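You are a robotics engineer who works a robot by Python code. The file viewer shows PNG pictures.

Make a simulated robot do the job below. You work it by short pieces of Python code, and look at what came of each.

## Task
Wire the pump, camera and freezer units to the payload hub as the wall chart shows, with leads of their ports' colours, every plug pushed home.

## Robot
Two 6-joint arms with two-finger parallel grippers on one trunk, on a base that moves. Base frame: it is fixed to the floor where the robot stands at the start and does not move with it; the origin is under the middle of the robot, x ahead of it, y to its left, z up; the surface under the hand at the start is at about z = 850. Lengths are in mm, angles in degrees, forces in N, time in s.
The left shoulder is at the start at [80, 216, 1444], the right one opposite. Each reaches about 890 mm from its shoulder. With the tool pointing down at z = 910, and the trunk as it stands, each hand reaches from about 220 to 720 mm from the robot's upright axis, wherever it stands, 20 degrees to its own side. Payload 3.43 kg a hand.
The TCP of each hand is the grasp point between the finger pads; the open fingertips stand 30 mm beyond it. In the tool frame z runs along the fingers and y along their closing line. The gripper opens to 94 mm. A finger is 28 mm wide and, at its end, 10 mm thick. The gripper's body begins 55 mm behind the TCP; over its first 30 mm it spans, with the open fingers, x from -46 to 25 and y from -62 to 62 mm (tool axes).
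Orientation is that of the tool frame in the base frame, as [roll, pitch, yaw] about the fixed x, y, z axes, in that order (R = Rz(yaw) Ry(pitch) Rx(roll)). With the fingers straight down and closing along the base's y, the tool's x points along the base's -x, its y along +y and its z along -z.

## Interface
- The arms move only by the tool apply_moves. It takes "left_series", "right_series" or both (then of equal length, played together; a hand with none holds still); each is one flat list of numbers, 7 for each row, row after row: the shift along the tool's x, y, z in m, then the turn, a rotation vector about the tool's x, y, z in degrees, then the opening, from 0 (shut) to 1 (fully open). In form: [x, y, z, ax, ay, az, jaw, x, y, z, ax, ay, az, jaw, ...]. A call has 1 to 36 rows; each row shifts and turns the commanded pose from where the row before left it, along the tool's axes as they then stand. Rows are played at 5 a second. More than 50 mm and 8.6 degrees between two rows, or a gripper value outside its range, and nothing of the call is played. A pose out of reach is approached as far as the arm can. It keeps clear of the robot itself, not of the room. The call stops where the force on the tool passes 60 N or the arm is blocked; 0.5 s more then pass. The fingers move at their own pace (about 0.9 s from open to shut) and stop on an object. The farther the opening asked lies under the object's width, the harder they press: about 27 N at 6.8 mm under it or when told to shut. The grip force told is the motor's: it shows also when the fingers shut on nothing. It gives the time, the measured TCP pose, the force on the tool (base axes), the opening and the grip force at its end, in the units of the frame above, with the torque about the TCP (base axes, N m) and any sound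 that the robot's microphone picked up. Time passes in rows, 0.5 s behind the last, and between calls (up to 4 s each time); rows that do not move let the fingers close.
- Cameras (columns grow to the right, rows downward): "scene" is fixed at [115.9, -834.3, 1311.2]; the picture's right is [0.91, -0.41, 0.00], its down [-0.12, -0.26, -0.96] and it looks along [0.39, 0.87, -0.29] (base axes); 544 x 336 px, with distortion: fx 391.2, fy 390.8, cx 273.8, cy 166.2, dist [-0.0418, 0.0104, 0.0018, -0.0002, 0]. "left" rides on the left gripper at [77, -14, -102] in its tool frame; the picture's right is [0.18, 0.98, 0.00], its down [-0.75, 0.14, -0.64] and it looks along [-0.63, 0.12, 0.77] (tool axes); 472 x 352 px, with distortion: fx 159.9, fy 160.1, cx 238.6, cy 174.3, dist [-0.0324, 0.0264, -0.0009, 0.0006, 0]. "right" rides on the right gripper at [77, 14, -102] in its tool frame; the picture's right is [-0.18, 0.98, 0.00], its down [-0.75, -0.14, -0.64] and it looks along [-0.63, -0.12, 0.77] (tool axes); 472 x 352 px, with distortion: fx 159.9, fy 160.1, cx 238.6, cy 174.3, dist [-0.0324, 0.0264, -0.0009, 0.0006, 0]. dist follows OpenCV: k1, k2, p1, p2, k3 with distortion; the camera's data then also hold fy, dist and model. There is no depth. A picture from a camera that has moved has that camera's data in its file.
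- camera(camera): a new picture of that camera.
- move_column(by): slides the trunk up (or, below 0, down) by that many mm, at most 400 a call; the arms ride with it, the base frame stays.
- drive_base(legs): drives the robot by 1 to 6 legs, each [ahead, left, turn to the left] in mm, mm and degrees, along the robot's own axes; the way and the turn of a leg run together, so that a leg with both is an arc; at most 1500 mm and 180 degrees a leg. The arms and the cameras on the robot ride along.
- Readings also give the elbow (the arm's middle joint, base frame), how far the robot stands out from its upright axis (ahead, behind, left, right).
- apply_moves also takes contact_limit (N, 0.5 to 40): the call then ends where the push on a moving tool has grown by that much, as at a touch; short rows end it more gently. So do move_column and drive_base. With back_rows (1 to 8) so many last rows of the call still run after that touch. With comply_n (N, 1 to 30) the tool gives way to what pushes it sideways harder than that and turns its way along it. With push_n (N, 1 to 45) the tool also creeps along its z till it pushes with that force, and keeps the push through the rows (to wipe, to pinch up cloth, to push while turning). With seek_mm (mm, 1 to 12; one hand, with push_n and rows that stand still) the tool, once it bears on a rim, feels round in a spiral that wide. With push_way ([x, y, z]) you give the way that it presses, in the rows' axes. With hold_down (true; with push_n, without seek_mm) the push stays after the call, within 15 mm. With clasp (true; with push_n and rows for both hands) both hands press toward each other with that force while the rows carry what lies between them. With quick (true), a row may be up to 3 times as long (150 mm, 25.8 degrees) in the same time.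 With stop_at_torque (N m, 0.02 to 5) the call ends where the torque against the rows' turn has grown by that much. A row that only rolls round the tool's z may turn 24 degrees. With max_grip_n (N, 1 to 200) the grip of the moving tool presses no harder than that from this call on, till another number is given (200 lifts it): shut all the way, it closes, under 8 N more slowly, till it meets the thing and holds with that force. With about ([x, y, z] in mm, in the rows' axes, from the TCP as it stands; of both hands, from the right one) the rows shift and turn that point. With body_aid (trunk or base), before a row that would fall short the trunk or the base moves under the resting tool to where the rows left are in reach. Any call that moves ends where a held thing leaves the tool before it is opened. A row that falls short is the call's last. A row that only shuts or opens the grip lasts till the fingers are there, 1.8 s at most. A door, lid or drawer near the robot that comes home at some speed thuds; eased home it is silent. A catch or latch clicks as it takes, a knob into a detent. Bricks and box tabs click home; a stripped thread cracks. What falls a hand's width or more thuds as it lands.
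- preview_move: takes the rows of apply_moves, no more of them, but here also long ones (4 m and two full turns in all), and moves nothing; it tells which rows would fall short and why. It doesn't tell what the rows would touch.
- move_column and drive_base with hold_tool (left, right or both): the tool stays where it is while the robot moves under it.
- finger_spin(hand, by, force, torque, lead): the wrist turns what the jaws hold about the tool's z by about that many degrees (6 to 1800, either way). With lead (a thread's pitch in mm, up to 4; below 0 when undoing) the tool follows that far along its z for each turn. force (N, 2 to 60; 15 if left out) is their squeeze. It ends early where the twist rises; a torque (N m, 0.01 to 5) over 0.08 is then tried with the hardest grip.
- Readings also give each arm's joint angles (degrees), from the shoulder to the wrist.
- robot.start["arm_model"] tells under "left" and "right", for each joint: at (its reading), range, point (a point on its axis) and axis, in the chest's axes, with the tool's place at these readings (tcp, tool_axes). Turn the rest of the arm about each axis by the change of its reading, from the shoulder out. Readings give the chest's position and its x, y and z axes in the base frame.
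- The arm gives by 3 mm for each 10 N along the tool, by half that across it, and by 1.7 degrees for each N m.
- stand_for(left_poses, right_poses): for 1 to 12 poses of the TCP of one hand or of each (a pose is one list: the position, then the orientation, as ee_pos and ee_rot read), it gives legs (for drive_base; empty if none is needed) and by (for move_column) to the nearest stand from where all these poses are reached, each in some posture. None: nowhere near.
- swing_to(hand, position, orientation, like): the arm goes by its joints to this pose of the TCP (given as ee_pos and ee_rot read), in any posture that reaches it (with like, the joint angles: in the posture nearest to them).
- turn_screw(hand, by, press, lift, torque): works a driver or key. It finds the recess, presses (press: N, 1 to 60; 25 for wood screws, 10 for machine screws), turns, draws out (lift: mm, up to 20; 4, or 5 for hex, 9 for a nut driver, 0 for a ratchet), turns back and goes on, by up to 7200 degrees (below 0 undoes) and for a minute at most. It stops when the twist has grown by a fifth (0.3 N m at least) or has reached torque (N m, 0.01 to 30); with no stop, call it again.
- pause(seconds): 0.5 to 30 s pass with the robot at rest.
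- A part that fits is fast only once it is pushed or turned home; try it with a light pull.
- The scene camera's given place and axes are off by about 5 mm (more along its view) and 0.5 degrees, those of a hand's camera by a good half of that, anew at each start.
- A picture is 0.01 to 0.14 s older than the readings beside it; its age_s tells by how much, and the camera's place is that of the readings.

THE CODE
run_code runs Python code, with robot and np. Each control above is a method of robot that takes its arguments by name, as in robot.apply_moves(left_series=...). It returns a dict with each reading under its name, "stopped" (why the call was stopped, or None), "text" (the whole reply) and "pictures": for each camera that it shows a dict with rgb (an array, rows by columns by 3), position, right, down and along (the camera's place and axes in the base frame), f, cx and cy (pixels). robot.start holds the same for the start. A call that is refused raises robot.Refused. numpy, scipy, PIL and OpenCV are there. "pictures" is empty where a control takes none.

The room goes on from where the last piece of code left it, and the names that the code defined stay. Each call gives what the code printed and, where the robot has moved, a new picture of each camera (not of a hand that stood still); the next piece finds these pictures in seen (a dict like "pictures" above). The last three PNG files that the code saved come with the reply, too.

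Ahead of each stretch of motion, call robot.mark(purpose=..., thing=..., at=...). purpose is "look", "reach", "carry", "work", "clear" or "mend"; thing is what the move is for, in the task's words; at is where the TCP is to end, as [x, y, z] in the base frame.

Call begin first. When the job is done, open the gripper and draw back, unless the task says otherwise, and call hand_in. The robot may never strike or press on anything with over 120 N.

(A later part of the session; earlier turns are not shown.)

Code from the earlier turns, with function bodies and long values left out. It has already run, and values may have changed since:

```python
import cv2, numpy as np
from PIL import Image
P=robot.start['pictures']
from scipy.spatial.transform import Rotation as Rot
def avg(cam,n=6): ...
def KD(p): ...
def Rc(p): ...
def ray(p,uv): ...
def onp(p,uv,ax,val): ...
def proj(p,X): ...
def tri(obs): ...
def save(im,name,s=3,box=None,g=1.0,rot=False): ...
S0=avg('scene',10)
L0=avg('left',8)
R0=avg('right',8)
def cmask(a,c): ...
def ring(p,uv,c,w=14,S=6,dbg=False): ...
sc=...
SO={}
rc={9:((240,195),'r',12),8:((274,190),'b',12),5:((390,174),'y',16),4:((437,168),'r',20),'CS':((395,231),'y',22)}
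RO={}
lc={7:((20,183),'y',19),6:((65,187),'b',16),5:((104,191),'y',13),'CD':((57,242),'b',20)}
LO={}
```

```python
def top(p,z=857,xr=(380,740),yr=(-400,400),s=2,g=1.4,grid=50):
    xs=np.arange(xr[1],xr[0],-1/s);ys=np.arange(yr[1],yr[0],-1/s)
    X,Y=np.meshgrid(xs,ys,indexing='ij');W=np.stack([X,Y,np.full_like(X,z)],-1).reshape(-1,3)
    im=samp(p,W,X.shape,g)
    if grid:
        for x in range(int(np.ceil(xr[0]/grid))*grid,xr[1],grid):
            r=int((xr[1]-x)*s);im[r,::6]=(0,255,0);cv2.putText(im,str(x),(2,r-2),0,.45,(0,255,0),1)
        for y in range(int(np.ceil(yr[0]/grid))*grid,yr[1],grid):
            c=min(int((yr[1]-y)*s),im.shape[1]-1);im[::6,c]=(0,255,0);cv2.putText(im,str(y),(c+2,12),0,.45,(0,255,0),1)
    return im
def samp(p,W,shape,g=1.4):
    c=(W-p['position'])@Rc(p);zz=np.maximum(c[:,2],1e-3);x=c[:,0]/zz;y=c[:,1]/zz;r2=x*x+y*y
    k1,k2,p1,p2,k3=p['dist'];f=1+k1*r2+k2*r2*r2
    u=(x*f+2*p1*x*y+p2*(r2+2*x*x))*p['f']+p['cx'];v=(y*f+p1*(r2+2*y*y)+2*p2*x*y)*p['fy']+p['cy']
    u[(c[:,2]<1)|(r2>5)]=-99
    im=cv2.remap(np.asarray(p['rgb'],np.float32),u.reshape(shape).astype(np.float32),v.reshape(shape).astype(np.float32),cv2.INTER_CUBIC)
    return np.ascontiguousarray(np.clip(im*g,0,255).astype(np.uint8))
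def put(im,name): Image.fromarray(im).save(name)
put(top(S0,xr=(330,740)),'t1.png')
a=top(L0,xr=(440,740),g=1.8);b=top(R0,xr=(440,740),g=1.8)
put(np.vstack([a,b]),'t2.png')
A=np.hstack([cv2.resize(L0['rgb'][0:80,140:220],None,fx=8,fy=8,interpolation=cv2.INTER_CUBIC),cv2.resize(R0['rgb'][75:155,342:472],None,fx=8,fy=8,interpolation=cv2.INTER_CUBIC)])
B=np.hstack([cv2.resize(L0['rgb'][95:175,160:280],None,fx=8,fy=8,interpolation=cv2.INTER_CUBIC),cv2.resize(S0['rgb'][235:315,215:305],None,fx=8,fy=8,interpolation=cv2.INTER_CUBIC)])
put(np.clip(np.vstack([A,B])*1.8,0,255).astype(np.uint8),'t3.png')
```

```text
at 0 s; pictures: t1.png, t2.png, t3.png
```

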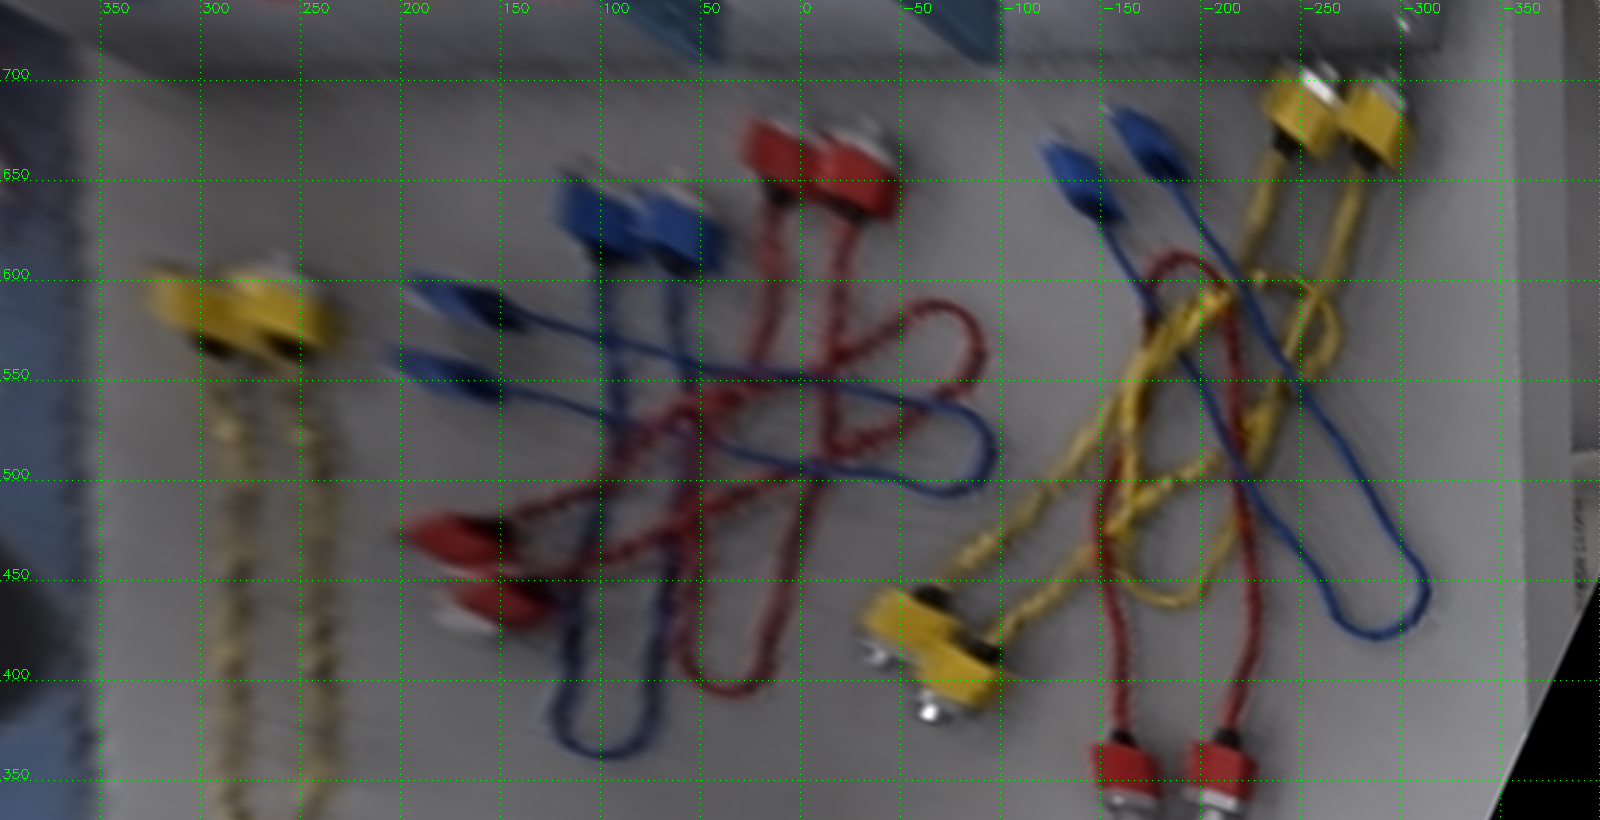

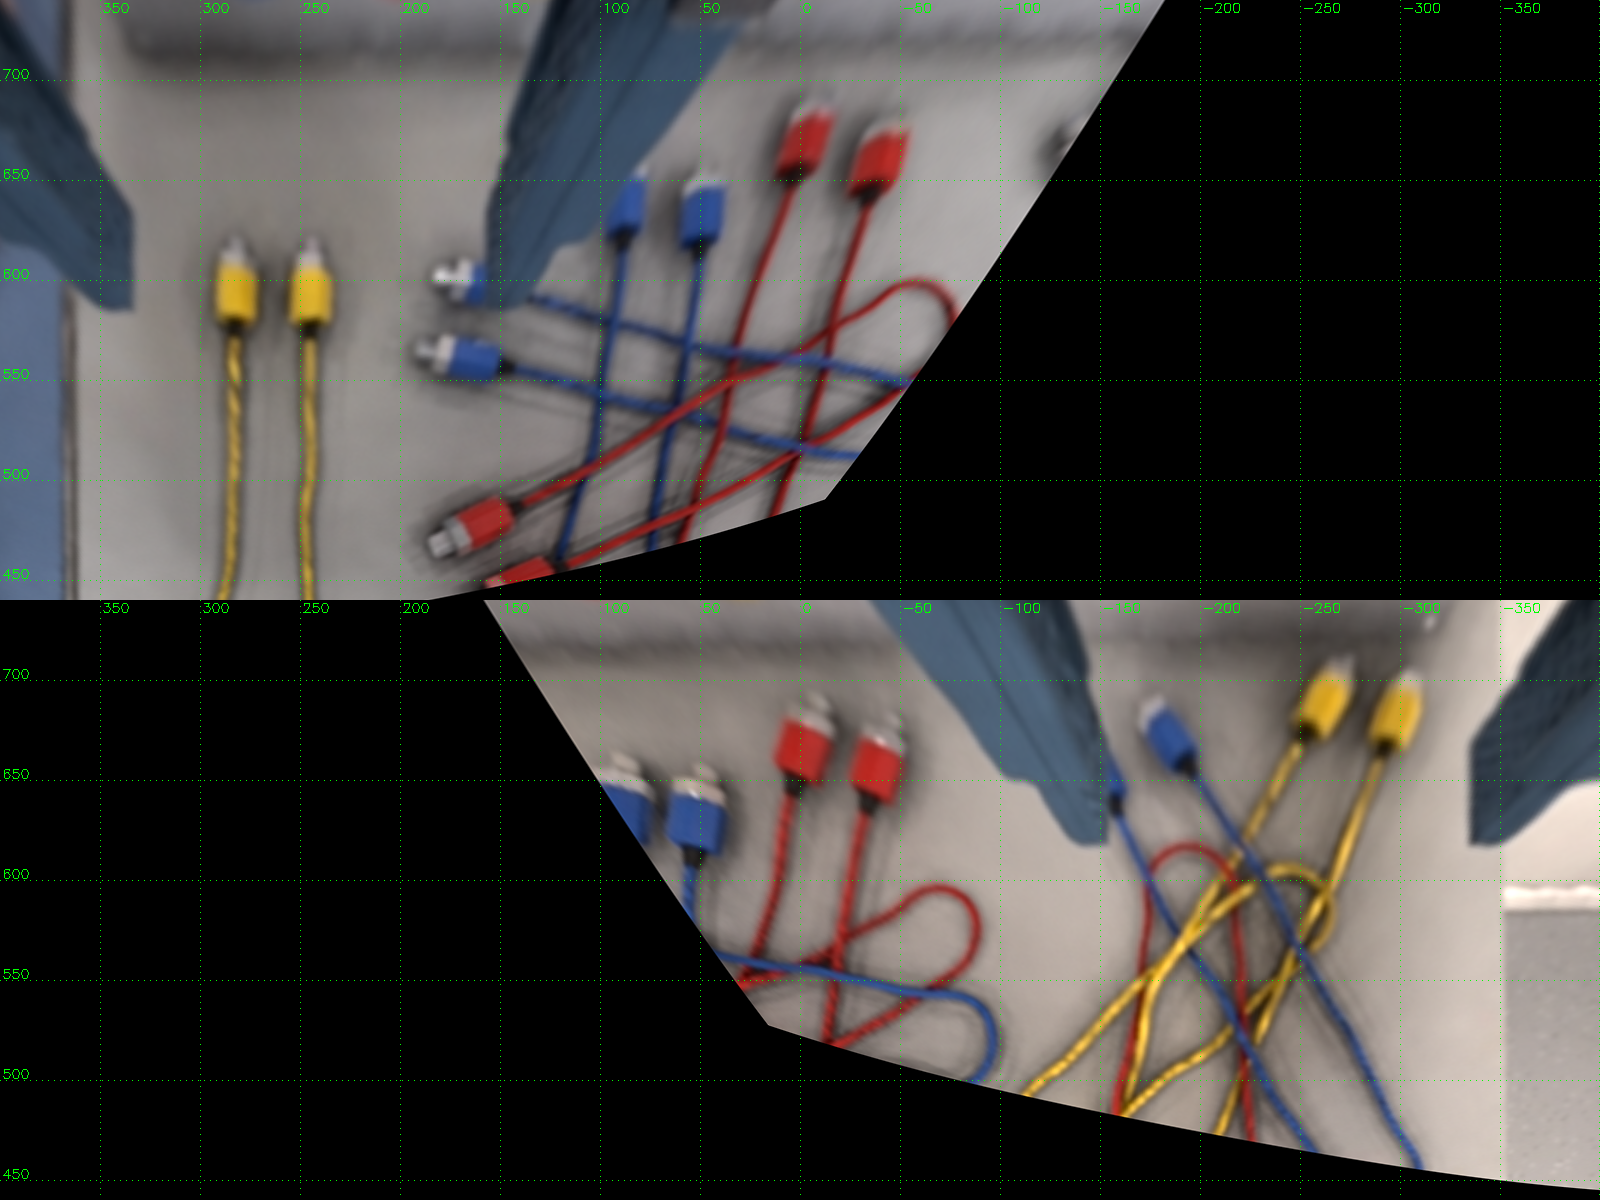

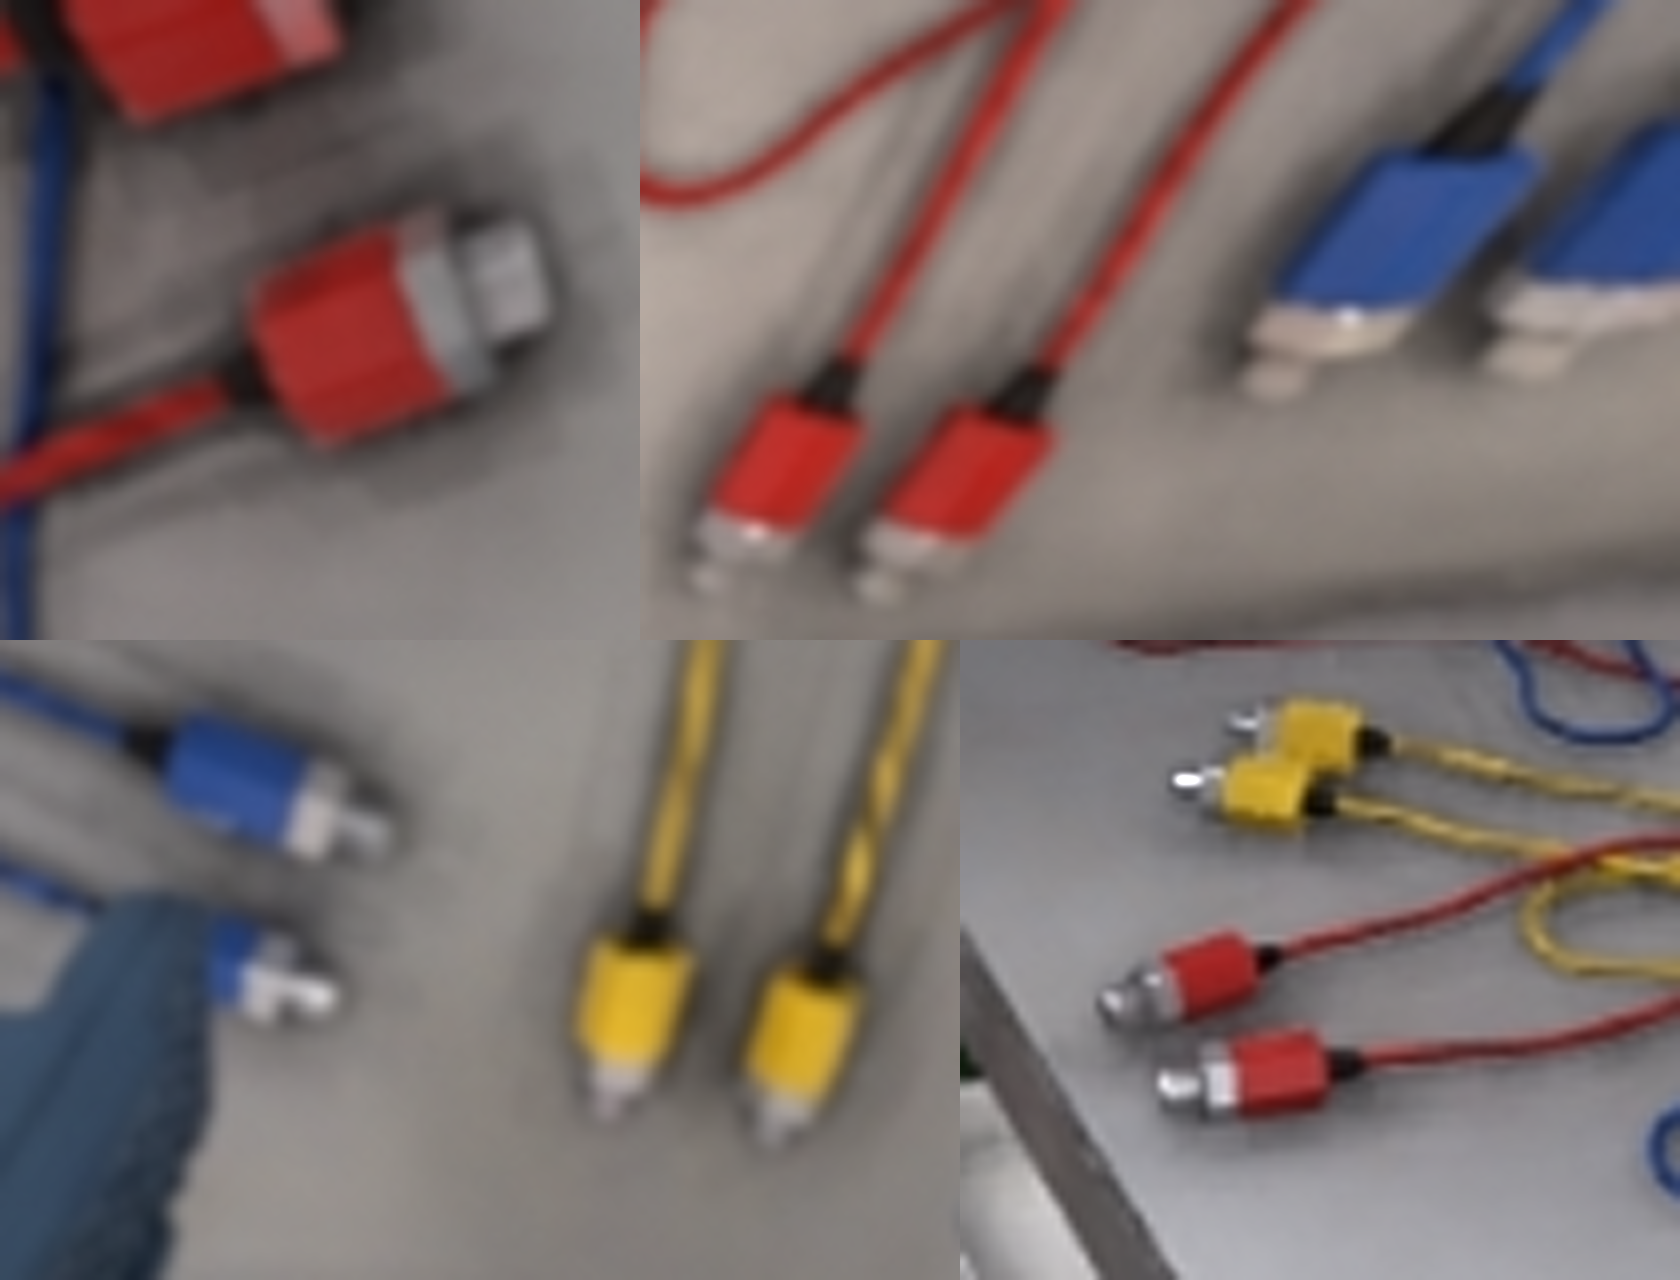

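```python
from scipy.optimize import least_squares
for nm,p,O in (('S',S0,SO),('R',R0,RO),('L',L0,LO)):
    for k,v in O.items(): print(nm,k,onp(p,v[0],0,724))
AM=robot.start['arm_model']
IDX=[0,1,3,4,5,6]
def fk(h,q,chest,pts=False):
    m=AM[h];R=np.eye(3);t=np.zeros(3);P=[]
    for i,qi in zip(IDX,q):
        a=np.array(m['axis'][i]);a=a/np.linalg.norm(a);p=np.array(m['point'][i])
        P.append(R@p+t+chest)
        Ri=Rot.from_rotvec(a*np.radians(qi-m['at'][i])).as_matrix()
        t=t+R@(p-Ri@p);R=R@Ri
    out=(R@np.array(m['tcp'])+t+chest,R@np.array(m['tool_axes']).T)
    return out+(P,) if pts else out
def ik(h,p,R,chest,q0=None):
    m=AM[h];lo=np.array([m['range'][i][0] for i in IDX]);hi=np.array([m['range'][i][1] for i in IDX])
    if q0 is None:q0=[m['at'][i] for i in IDX]
    def f(q):
        a,b=fk(h,q,chest);return np.r_[a-p,200*Rot.from_matrix(b@R.T).as_rotvec()]
    r=least_squares(f,np.clip(q0,lo+.1,hi-.1),bounds=(lo,hi));return r.x,np.linalg.norm(r.fun)
def Rg(psi,th=25):
    return Rot.from_euler('z',psi,degrees=True).as_matrix()@Rot.from_euler('y',-th,degrees=True).as_matrix()@np.diag([-1.,1,-1])
print(np.round(Rg(0),2))
CH=np.array(robot.start['chest position'],float)
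def iks(h,p,psi,th=25,dz=0):
    best=None
    for j7 in (0,psi,-psi):
        q0=[0,20,80,0,-90,j7];q,e=ik(h,np.array(p,float),Rg(psi,th),CH+[0,0,dz],q0)
        if best is None or e<best[1]-.01:best=(q,e)
    return best
G={'Y1':(592,265,0),'B1':(632,70,-4),'R1':(663,-20,-12),'B2':(580,164,80),'R2':(460,150,115),'B3':(665,-166,30),'Y2':(686,-280,-17),'Y3':(420,-68,135),'R3':(355,-162,180),'R3b':(355,-212,178)}
for dz in (0,60):
  for k,(x,y,psi) in G.items():
    for h in ('left','right'):
        q,e=iks(h,(x,y,885),psi,25,dz);print(dz,k,h,q.round(0),round(e,1),end='  |  ')
    print()
  for y in (-280,-120,10,140,290):
    for z in (919,1011):
      for h in ('left','right'):
        q,e=iks(h,(695,y,z),0,25,dz);print(dz,y,z,h,q.round(0),round(e,1),end='  |  ')
      print()
```

```text
S 1 [724.  297.7 884.4]
S 2 [724.  229.3 885. ]
S 3 [724.  160.9 885.8]
S 6 [724.  -42.5 888. ]
S 8 [ 724.  -176.   889.6]
S 9 [ 724.  -242.9  890.2]
S FD [ 724.  -202.1  987.5]
S FS [ 724.  -264.1  987.9]
R 9 [ 724.  -251.9  895.1]
R 8 [ 724.  -186.9  894.3]
R 5 [724.    9.4 891.9]
R 4 [724.   76.  891.3]
R CS [724.  -51.7 991.4]
L 7 [ 724.  -113.8  894.3]
L 6 [724.  -51.2 893.5]
L 5 [724.   11.4 892.4]
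L CD [724.   12.9 989.5]
[[-0.9  0.   0.4]
 [ 0.   1.   0. ]
 [-0.4  0.  -0.9]]
0 Y1 left [  7.  12.  80.   3. -67.  -7.] 0.0  |  0 Y1 right [-48.  53.  12. -23. -43.  60.] 48.5  |  
0 B1 left [-17.  22.  65.  -6. -63.  14.] 0.0  |  0 B1 right [-32.  37.  40. -17. -58.  43.] 0.0  |  
0 R1 left [-24.  35.  43.  -6. -54.  14.] 0.0  |  0 R1 right [-23.  35.  44. -16. -59.  41.] 0.0  |  
0 B2 left [-16.  26.  59. -25. -88.  97.] 0.0  |  0 B2 right [-31.  44.  26.  23. -56. -59.] 0.0  |  
0 R2 left [ -19.   14.   77.  -19. -108.  131.] 0.0  |  0 R2 right [-35.  26.  59.  25. -81. -83.] 0.0  |  
0 B3 left [-39.  53.  12. -26. -49.  81.] 61.8  |  0 B3 right [ -1.  27.  57.  13. -63. -33.] 0.0  |  
0 Y2 left [-41.  54.  12. -13. -32.  32.] 98.9  |  0 Y2 right [  4.  30.  52.  -6. -58.  15.] 0.0  |  
0 Y3 left [ -40.   31.   50.   -2. -106.  172.] 11.7  |  0 Y3 right [ -12.    9.   84.   22. -106. -119.] 0.0  |  
0 R3 left [ -46.   30.   52.   18. -100. -133.] 0.0  |  0 R3 right [  -8.   -0.   94.    4. -115. -170.] 15.4  |  
0 R3b left [ -50.   42.   31.   18.  -90. -135.] 0.0  |  0 R3b right [  -2.   -1.   95.    1. -115. -172.] 23.6  |  
0 -280 919 left [-42.  57.  12. -20. -39.  52.] 97.4  |  0 -280 919 right [  7.  30.  58.   3. -63.  -8.] 0.0  |  
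0 -280 1011 left [-42.  63.  12. -19. -48.  50.] 65.3  |  0 -280 1011 right [  7.  30.  74.   3. -80.  -7.] 0.0  |  
0 -120 919 left [-32.  55.  12. -18. -44.  42.] 23.8  |  0 -120 919 right [-10.  32.  56.  -5. -63.  11.] 0.0  |  
0 -120 1011 left [-32.  53.  33. -14. -65.  36.] 0.0  |  0 -120 1011 right [-10.  31.  73.  -4. -80.  10.] 0.0  |  
0 10 919 left [-21.  39.  42. -10. -59.  25.] 0.0  |  0 10 919 right [-23.  42.  38. -11. -57.  27.] 0.0  |  
0 10 1011 left [-21.  37.  63.  -9. -77.  22.] 0.0  |  0 10 1011 right [-23.  39.  60. -10. -76.  24.] 0.0  |  
0 140 919 left [ -8.  31.  57.  -4. -63.   9.] 0.0  |  0 140 919 right [-34.  55.  12. -18. -43.  43.] 31.5  |  
0 140 1011 left [ -8.  31.  74.  -4. -80.   8.] 0.0  |  0 140 1011 right [-34.  60.  18. -16. -58.  40.] 0.0  |  
0 290 919 left [  8.  31.  57.   4. -63.  -9.] 0.0  |  0 290 919 right [-43.  57.  12. -20. -38.  52.] 102.2  |  
0 290 1011 left [  8.  31.  74.   3. -80.  -8.] 0.0  |  0 290 1011 right [-43.  64.  12. -19. -48.  50.] 70.1  |  
60 Y1 left [  7.  14.  67.   3. -55.  -8.] 0.0  |  60 Y1 right [-47.  48.  12. -24. -36.  62.] 77.6  |  
60 B1 left [-17.  26.  48.  -7. -50.  16.] 0.0  |  60 B1 right [-32.  45.  12. -23. -38.  51.] 13.9  |  
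60 R1 left [-24.  45.  13.  -9. -32.  18.] 10.7  |  60 R1 right [-23.  45.  12. -22. -38.  50.] 8.9  |  
60 B2 left [-16.  31.  40. -26. -75. 104.] 0.0  |  60 B2 right [-32.  46.  12.  26. -41. -65.] 25.5  |  
60 R2 left [-19.  16.  63. -18. -97. 135.] 0.0  |  60 R2 right [-35.  31.  39.  27. -68. -90.] 0.0  |  
60 B3 left [-38.  49.  12. -27. -42.  83.] 89.3  |  60 B3 right [ -1.  33.  36.  16. -48. -38.] 0.0  |  
60 Y2 left [-41.  50.  12. -14. -28.  33.] 128.6  |  60 Y2 right [  4.  39.  24.  -9. -39.  18.] 0.0  |  
60 Y3 left [-40.  41.  20.  -1. -86. 172.] 13.2  |  60 Y3 right [ -12.   10.   71.   21.  -95. -124.] 0.0  |  
60 R3 left [ -46.   38.   25.   18.  -82. -139.] 0.0  |  60 R3 right [  -8.    3.   81.    4. -108. -171.] 0.0  |  
60 R3b left [ -50.   46.   13.   19.  -73. -139.] 19.2  |  60 R3b right [  -2.    2.   81.    1. -108. -172.] 17.3  |  
60 -280 919 left [-42.  52.  12. -20. -33.  53.] 123.9  |  60 -280 919 right [  7.  35.  39.   4. -49.  -9.] 0.0  |  
60 -280 1011 left [-42.  59.  12. -19. -42.  51.] 85.0  |  60 -280 1011 right [  7.  30.  65.   3. -70.  -7.] 0.0  |  
60 -120 919 left [-32.  50.  12. -18. -36.  43.] 51.2  |  60 -120 919 right [-10.  36.  36.  -6. -48.  13.] 0.0  |  
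60 -120 1011 left [-32.  58.  12. -17. -48.  41.] 11.3  |  60 -120 1011 right [-10.  31.  63.  -5. -69.  11.] 0.0  |  
60 10 919 left [-21.  49.  12. -14. -37.  30.] 8.7  |  60 10 919 right [-23.  49.  12. -15. -37.  33.] 13.9  |  
60 10 1011 left [-21.  38.  51. -10. -66.  23.] 0.0  |  60 10 1011 right [-23.  39.  48. -11. -65.  26.] 0.0  |  
60 140 919 left [ -8.  35.  38.  -5. -49.  10.] 0.0  |  60 140 919 right [-33.  50.  12. -19. -36.  45.] 58.8  |  
60 140 1011 left [ -8.  30.  64.  -4. -70.   9.] 0.0  |  60 140 1011 right [-34.  58.  12. -17. -47.  42.] 19.0  |  
60 290 919 left [  8.  35.  38.   4. -49. -10.] 0.0  |  60 290 919 right [-42.  53.  12. -20. -33.  53.] 128.6  |  
60 290 1011 left [  8.  30.  64.   4. -70.  -8.] 0.0  |  60 290 1011 right [-43.  59.  12. -20. -41.  52.] 89.8  |
at 0 s; pictures: none, as the robot has not moved
```

```python
from scipy.interpolate import PchipInterpolator
DG=np.diag([-1.,1,-1])
def Rg(psi,th=25,roll=0): return Rot.from_euler('ZXY',[psi,roll,-th],degrees=True).as_matrix()@DG
def ang(R):
    e=Rot.from_matrix(R@DG).as_euler('ZXY',degrees=True);return np.array([e[0],-e[2],e[1]])
ST=dict(robot.start)
def pose(h,r=None):
    r=r or ST
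    return np.array(r[h+'_ee_pos'],float),Rot.from_euler('xyz',r[h+'_ee_rot'],degrees=True).as_matrix()
JAW={'left':1.,'right':1.}
CMD={h:pose(h) for h in ('left','right')}
def upd(r,show=True):
    global ST
    ST=dict(ST);ST.update({k:v for k,v in r.items() if k!='pictures'})
    return r
def rep(h,r=None):
    r=r or ST;p,R=pose(h,r)
    print(h,'t',r['time'],'p',p,'ang',ang(R),'F',r[h+'_force'],'M',r[h+'_moment'],'gap',r[h+'_finger_gap'],r[h+'_finger_force'],'q',r[h+'_joint angles'],'stop',r['stopped'])
def plan(h,wps,v=36,w=7.5,nmin=1,n=None,base=None):
    # wps: (pos,(psi,th,roll),opening mm or None)
    p0,R0_=base or pose(h);a0=ang(R0_)
    K=[np.r_[p0,a0,JAW[h]]]
    for p,a,j in wps:
        a=np.array(list(a)+[25,0][len(a)-1:],float)
        K.append(np.r_[p,a,K[-1][6] if j is None else j/94.])
    K=np.array(K)
    if abs(K[1,3]-K[0,3])>250: K[0,3]+=360*np.sign(K[1,3]-K[0,3])
    d=[max(np.linalg.norm(b[:3]-a[:3])/v,np.linalg.norm(b[3:6]-a[3:6])/w,.05) for a,b in zip(K,K[1:])]
    s=np.r_[0,np.cumsum(d)];f=PchipInterpolator(s,K) if len(K)>2 else (lambda t:K[0]+np.outer(t/s[-1],K[1]-K[0]))
    N=n or max(nmin,int(np.ceil(s[-1]))+1)
    while True:
        wt=np.ones(N)
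        if N>=3: wt[0]=.55;wt[-1]=.4
        if N>=6: wt[-2]=.8
        Q=f(np.r_[0,np.cumsum(wt)]/wt.sum()*s[-1]);rows=[];p,R=p0,R0_
        for q in Q[1:]:
            Rn=Rg(*q[3:6]);rows.append(np.r_[R.T@(q[:3]-p)/1000,Rot.from_matrix(R.T@Rn).as_rotvec(degrees=True),np.clip(q[6],0,1)]);p,R=q[:3],Rn
        rows=np.array(rows)
        if np.linalg.norm(rows[:,:3],axis=1).max()<.048 and np.linalg.norm(rows[:,3:6],axis=1).max()<8.4: return rows,Q
        N+=1
def go(h,wps,v=36,w=7.5,nmin=1,hold=0,**kw):
    rows,Q=plan(h,wps,v,w,nmin)
    if hold: rows=np.vstack([rows]+[np.r_[np.zeros(6),rows[-1,6]]]*hold)
    for i in range(0,len(rows),36):
        r=upd(robot.apply_moves(**{h+'_series':[float(x) for x in rows[i:i+36].ravel()]},**kw))
        if r['stopped']:break
    JAW[h]=float(rows[-1,6]);rep(h);print('  rows',len(rows),'err',pose(h)[0]-Q[-1,:3],ang(pose(h)[1])-Q[-1,3:6]);return r
def pre(h,wps,v=36,w=7.5):
    rows,Q=plan(h,wps,v,w);r=robot.preview_move(**{h+'_series':[float(x) for x in rows[:36].ravel()]});print(len(rows),r['text'])
VIEWS=[]
def look(h,n=5):
    p=avg(h,n);p['tool']=pose(h);p['hand']=h;VIEWS.append(p);return p
for h,p in (('left',L0),('right',R0)): p['tool']=pose(h);p['hand']=h;VIEWS.append(p)
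W=[((596,150,935),(80,25),30)]
pre('left',W)
robot.mark(purpose='reach',thing='blue lead, first plug',at=[598,156,885])
r=go('left',W);print(r['text'])
L1=look('left');save(L1,'l.png',3,g=1.6,rot=True)
```

```text
13 every row is in reach
left t 4.2 p [594.  150.9 934.8] ang [80.1 25.1  0.3] F [-0.3, -0.7, -0.4] M [0.0, 0.0, 0.02] gap 29.9 0.0 q [-16.7, 28.3, 0.0, 64.6, -25.0, -95.8, 94.8] stop None
  rows 13 err [-2.   0.9 -0.2] [0.1 0.1 0.3]
time: 4.2
left_ee_pos: [594.0, 150.9, 934.8]
left_ee_rot: [179.7, 25.1, -100.0]
left_force: [-0.3, -0.7, -0.4]
left_moment: [0.0, 0.0, 0.02]
left_finger_gap: 29.9
left_finger_force: 0.0
left_joint angles: [-16.7, 28.3, 0.0, 64.6, -25.0, -95.8, 94.8]
left_elbow: [275.7, 157.4, 1144.3]
right_ee_pos: [582.2, -227.0, 998.2]
right_ee_rot: [-179.9, 0.0, -180.0]
right_force: [0.4, 0.0, -0.6]
right_moment: [0.01, 0.0, -0.03]
right_finger_gap: 94.1
right_finger_force: 0.1
right_joint angles: [1.3, 25.9, 0.0, 83.6, 0.0, -109.5, -1.3]
right_elbow: [269.7, -221.0, 1133.8]
left joints allow a turn about the tool's z of: [260.0, -70.0]
trunk travel left (down, up): [-775.0, 65.0]
robot x, y, heading: [0.9, 0.8, -0.0]
stands out: [643.0, 332.0, 304.0, 305.0]
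chest position: [0.4, 0.4, 1444.5]
chest axes: [[1.0, 0.0, -0.0002], [0.0, 1.0, 0.0], [0.0002, 0.0, 1.0]]
at 4 s; pictures: scene, left, l.png
```

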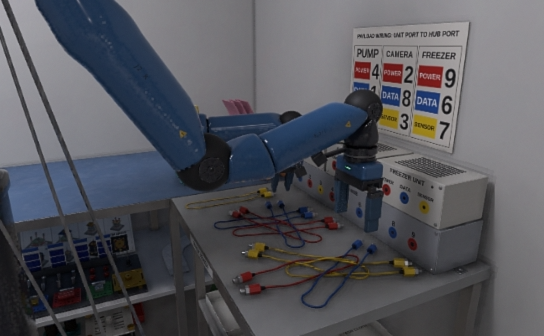

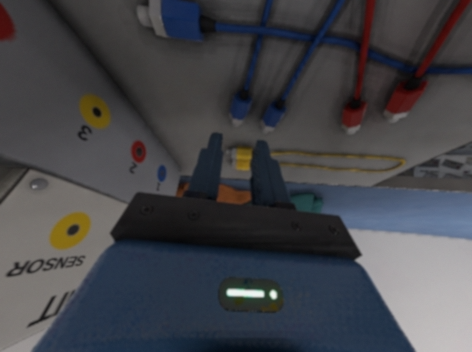

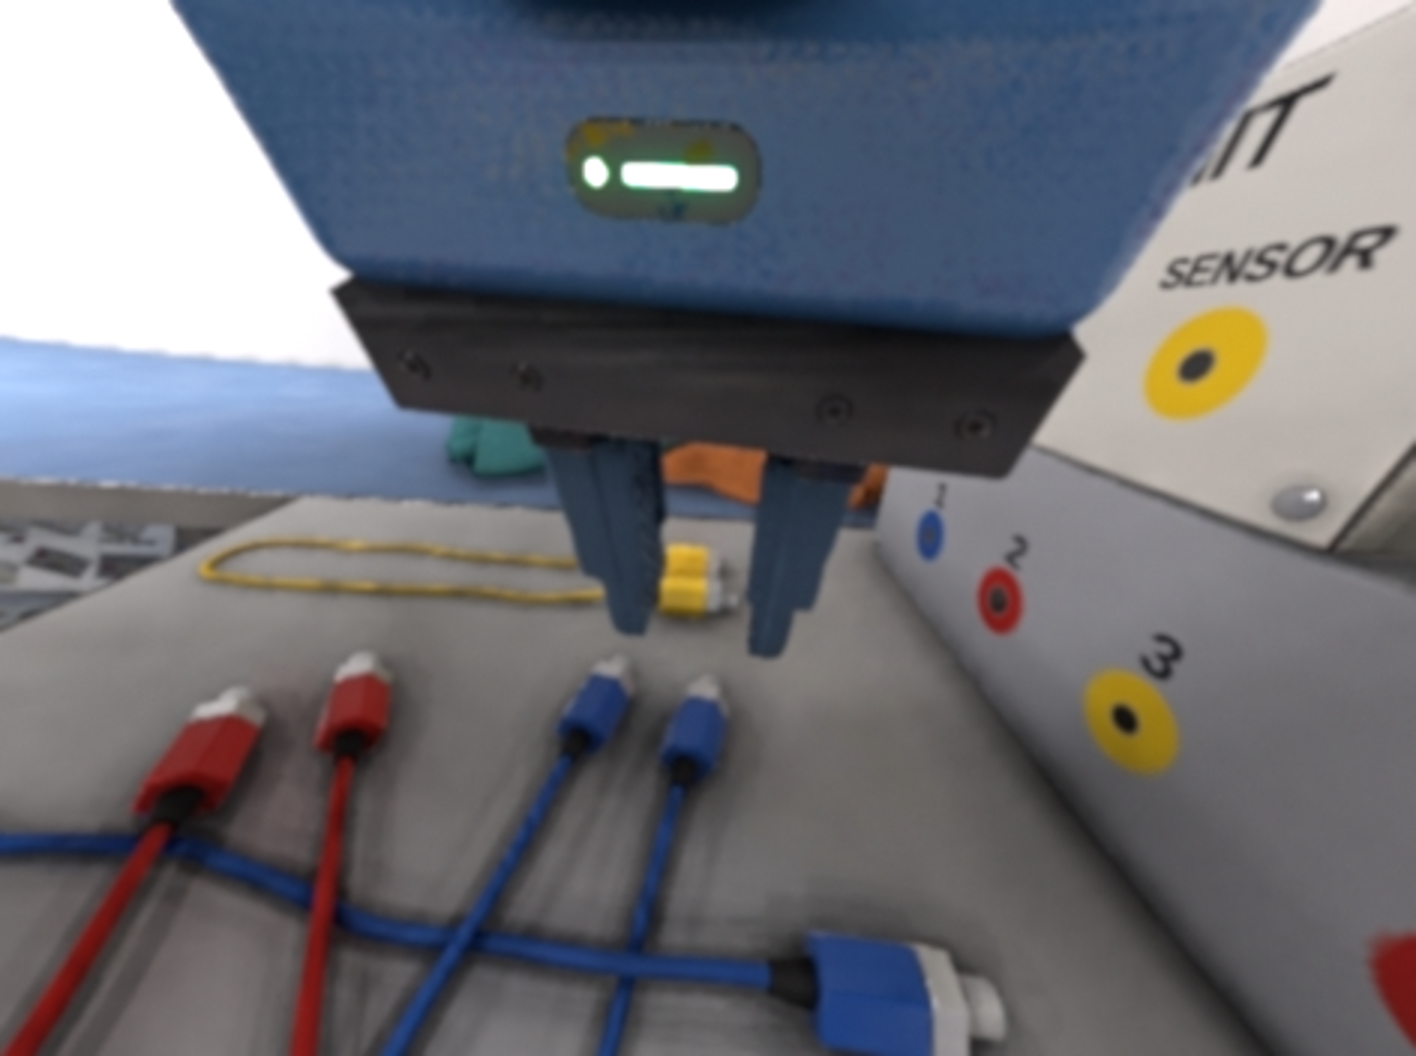

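```python
L1=look('left',10)
save(L1,'a.png',10,(125,0,265,60),1.8)
save(L1,'b.png',10,(215,80,315,170),1.8)
put(top(L1,z=858.5,xr=(420,720),yr=(20,320),s=4,g=1.8,grid=20),'c.png')
L1O={}
for k,(uv,c,w) in {1:((162,173),'b',12),2:((138,151),'r',15),3:((94,111),'y',23),'PS':((70,231),'y',26)}.items():
    L1O[k]=ring(L1,uv,c,w);print(k,L1O[k][0],np.array(L1O[k][1]),onp(L1,L1O[k][0],0,724))
print(L1['position'],Rc(L1).round(4).tolist())
```

```text
Traceback (most recent call last):
  File "code7", line 5, in <module>
    put(top(L1,z=858.5,xr=(420,720),yr=(20,320),s=4,g=1.8,grid=20),'c.png')
        ~~~^^^^^^^^^^^^^^^^^^^^^^^^^^^^^^^^^^^^^^^^^^^^^^^^^^^^^^^
  File "code4", line 8, in top
    r=int((xr[1]-x)*s);im[r,::6]=(0,255,0);cv2.putText(im,str(x),(2,r-2),0,.45,(0,255,0),1)
                       ~~^^^^^^^
IndexError: index 1200 is out of bounds for axis 0 with size 1200
at 4 s; pictures: a.png, b.png
```

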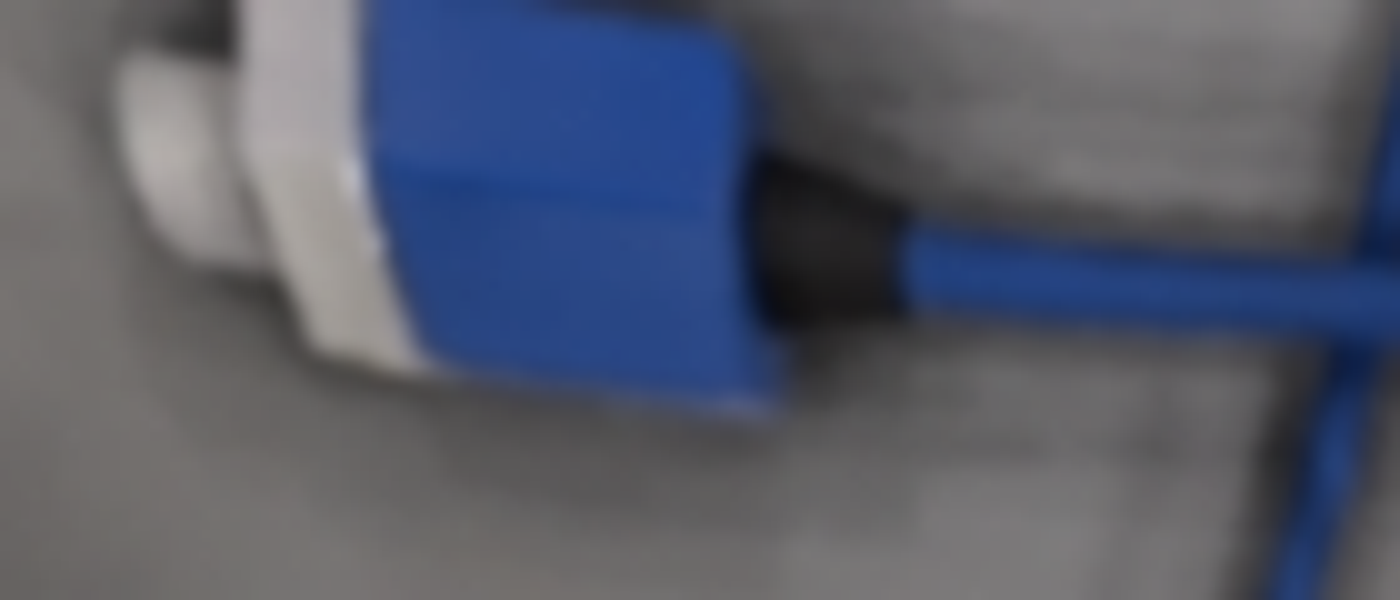

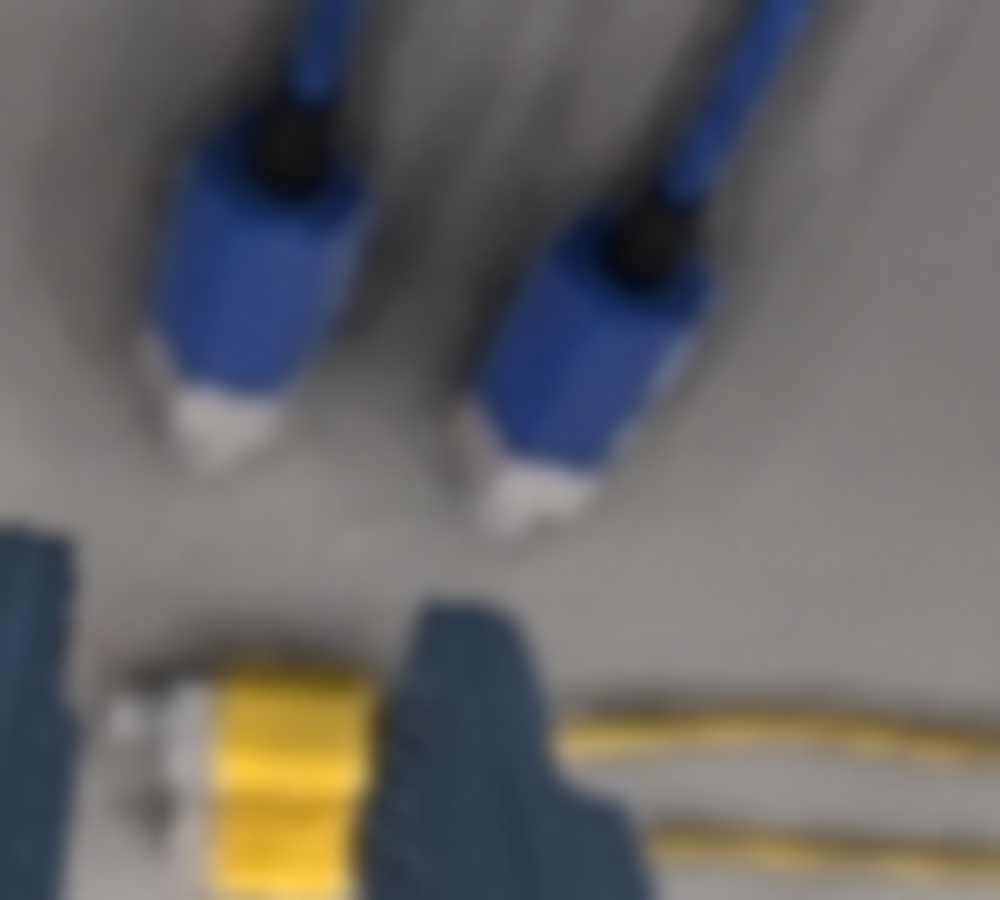

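```python
def top(p,z=858.5,xr=(380,740),yr=(-400,400),s=2,g=1.4,grid=50):
    xs=np.arange(xr[1],xr[0],-1/s);ys=np.arange(yr[1],yr[0],-1/s)
    X,Y=np.meshgrid(xs,ys,indexing='ij');W=np.stack([X,Y,np.full_like(X,z)],-1).reshape(-1,3)
    im=samp(p,W,X.shape,g)
    if grid:
        for x in range(int(np.ceil(xr[0]/grid))*grid,int(xr[1]),grid):
            r=min(int((xr[1]-x)*s),im.shape[0]-1);im[r,::6]=(0,255,0);cv2.putText(im,str(x),(2,r-2),0,.45,(0,255,0),1)
        for y in range(int(np.ceil(yr[0]/grid))*grid,int(yr[1]),grid):
            c=min(int((yr[1]-y)*s),im.shape[1]-1);im[::6,c]=(0,255,0);cv2.putText(im,str(y),(c+2,12),0,.45,(0,255,0),1)
    return im
put(top(L1,z=858.5,xr=(420,720),yr=(20,320),s=4,g=1.8,grid=20),'c.png')
put(top(L0,z=858.5,xr=(420,720),yr=(20,320),s=4,g=1.8,grid=20),'d.png')
L1O={}
for k,(uv,c,w) in {1:((162,173),'b',12),2:((138,151),'r',15),3:((94,111),'y',23),'PS':((70,231),'y',26)}.items():
    L1O[k]=ring(L1,uv,c,w);print(k,L1O[k][0],np.array(L1O[k][1]),onp(L1,L1O[k][0],0,724))
for p in (L0,L1,R0):
    t,R=p['tool'];print((R.T@(p['position']-t)).round(2).tolist(),(R.T@Rc(p)).T.round(4).tolist())
```

```text
1 [161.3 173.1] [ 8.9 16.6] [724.  269.6 890.9]
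2 [138.1 151.3] [14.5 21.9] [724.  204.4 892.2]
3 [ 94.5 111.2] [25.1 37. ] [724.  139.5 893.7]
PS [ 69.7 230.4] [29.  46.2] [724.  169.9 989.4]
[77.13, -14.17, -99.81] [[0.1839, 0.9829, -0.0019], [-0.7541, 0.1398, -0.6416], [-0.6304, 0.1194, 0.767]]
[76.58, -14.96, -100.66] [[0.1835, 0.983, -0.0013], [-0.7537, 0.14, -0.6422], [-0.6312, 0.1188, 0.7666]]
[77.3, 13.82, -102.42] [[-0.184, 0.9829, -0.0021], [-0.7538, -0.1425, -0.6415], [-0.6308, -0.1165, 0.7671]]
at 4 s; pictures: c.png, d.png
```

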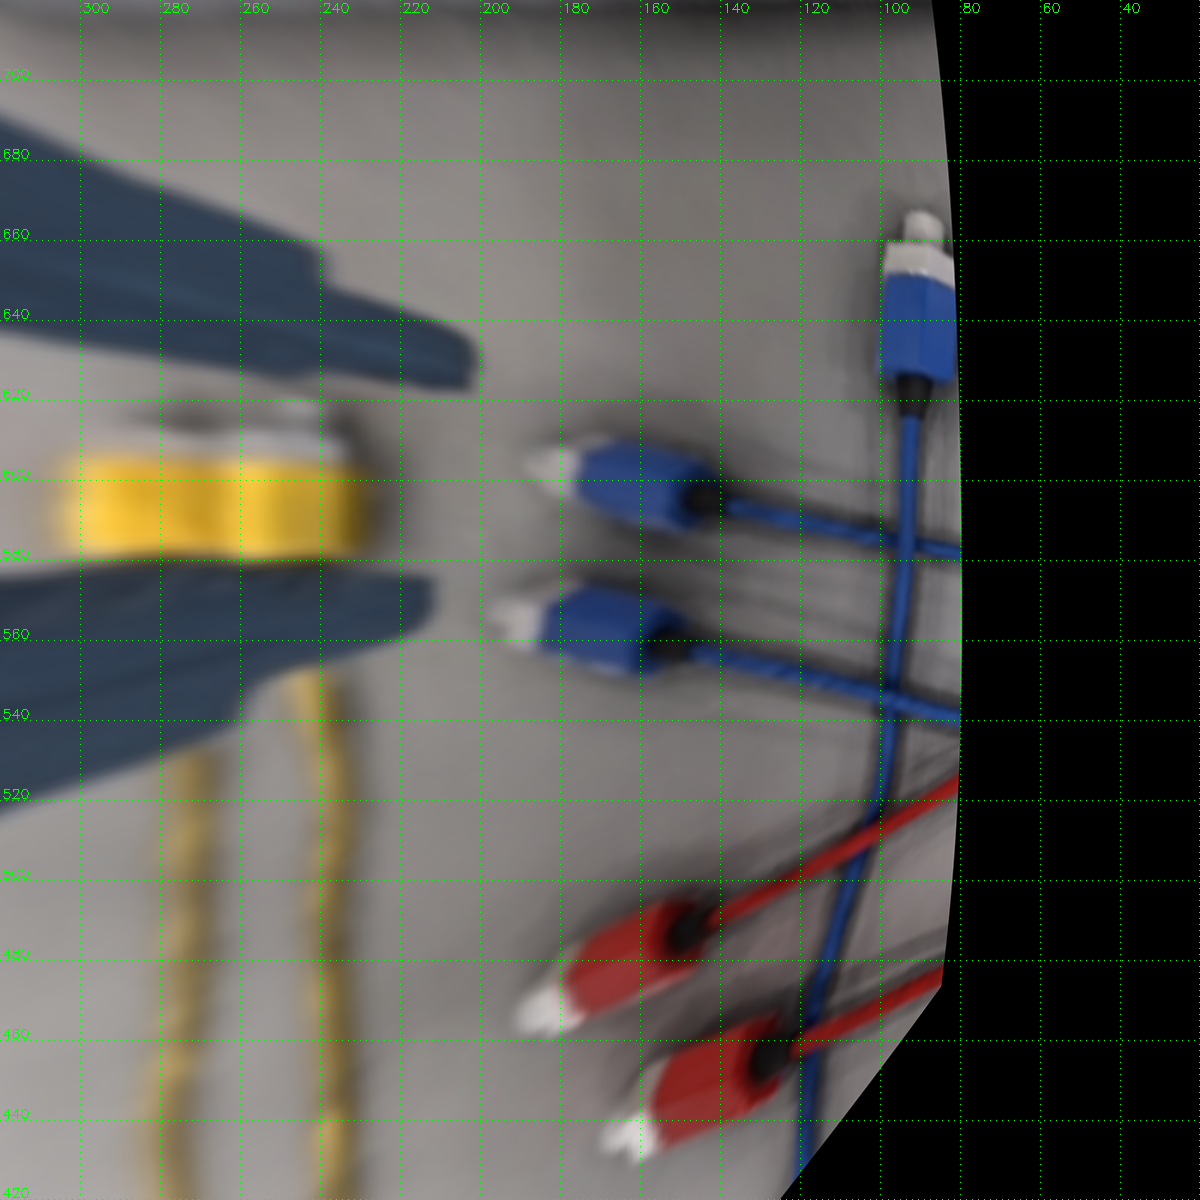

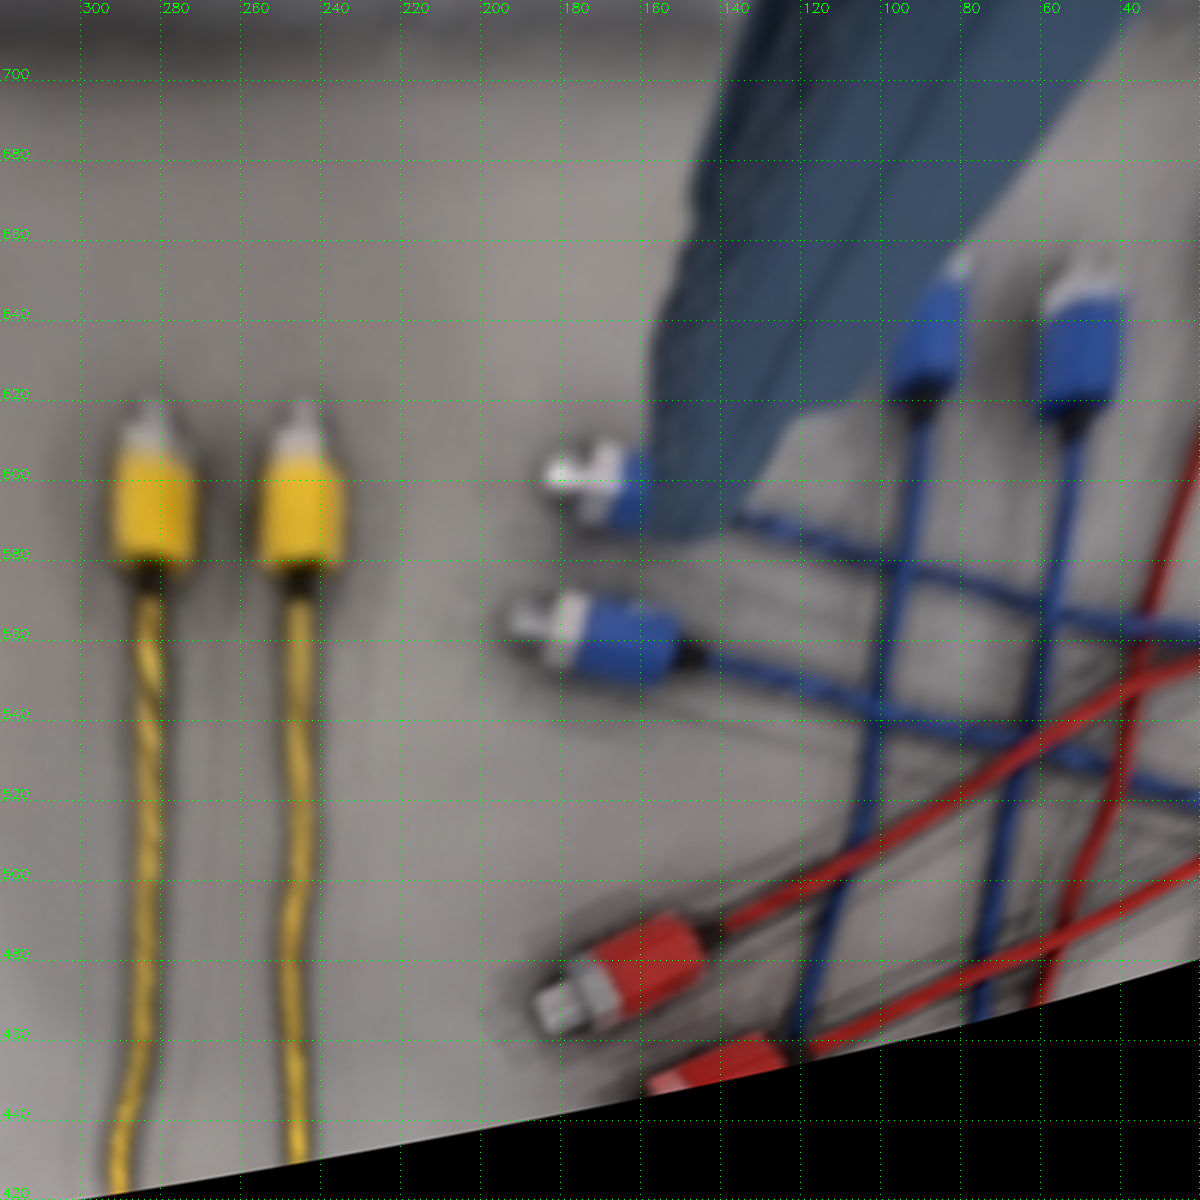

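```python
def overlay(p,segs,box,s=8,g=1.8):
    a=np.clip(p['rgb'][box[1]:box[3],box[0]:box[2]]*g,0,255).astype(np.uint8)
    a=cv2.resize(a,None,fx=s,fy=s,interpolation=cv2.INTER_CUBIC)
    for pts,col in segs:
        uv=(proj(p,pts)-box[:2]+.5)*s-.5
        cv2.polylines(a,[np.round(uv).astype(np.int32)],False,col,1,cv2.LINE_AA)
    return a
def fingers(p,gap):
    t,R=p['tool'];S=[]
    for sg in (-1,1):
        a,b=sg*gap/2,sg*(gap/2+10)
        for pts in ([(14,a,-30),(14,a,30),(14,b,30),(14,b,5)],[(14,a,30),(-14,a,30),(-14,a,-30)]):
            S.append((np.array(pts)@R.T+t,(255,0,255)))
    return S
def plugseg(c,psi,rc=10.4,roll=0,pitch=0,rp=4.5,col=(0,255,0)):
    R=Rot.from_euler('ZYX',[psi,pitch,roll],degrees=True).as_matrix();S=[]
    hx=lambda x,r,n=6:np.array([(x,r*np.cos(a),r*np.sin(a)) for a in np.linspace(0,2*np.pi,n+1)])
    for x,r,n in ((-12,rc,6),(12,rc,6),(18,rc,6),(28,rp,16),(-22,2.5,10)): S.append((hx(x,r,n)@R.T+c,col))
    S.append((np.array([(-30,0,0),(32,0,0)])@R.T+c,(255,255,0)))
    return S
put(overlay(L1,fingers(L1,29.9)+plugseg([600,158,859],78)+plugseg([562,167,859],78),(180,80,310,200),10),'a.png')
put(overlay(L0,fingers(L0,93.8)+plugseg([592,244,859],0)+plugseg([592,282,859],0)+plugseg([560,165,859],78),(130,90,340,200),8),'b.png')
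put(overlay(R0,fingers(R0,94.1)+plugseg([688,-259,859],-17)+plugseg([673,-183,859],30),(130,100,340,210),8),'c.png')
```

```text
at 4 s; pictures: a.png, b.png, c.png
```

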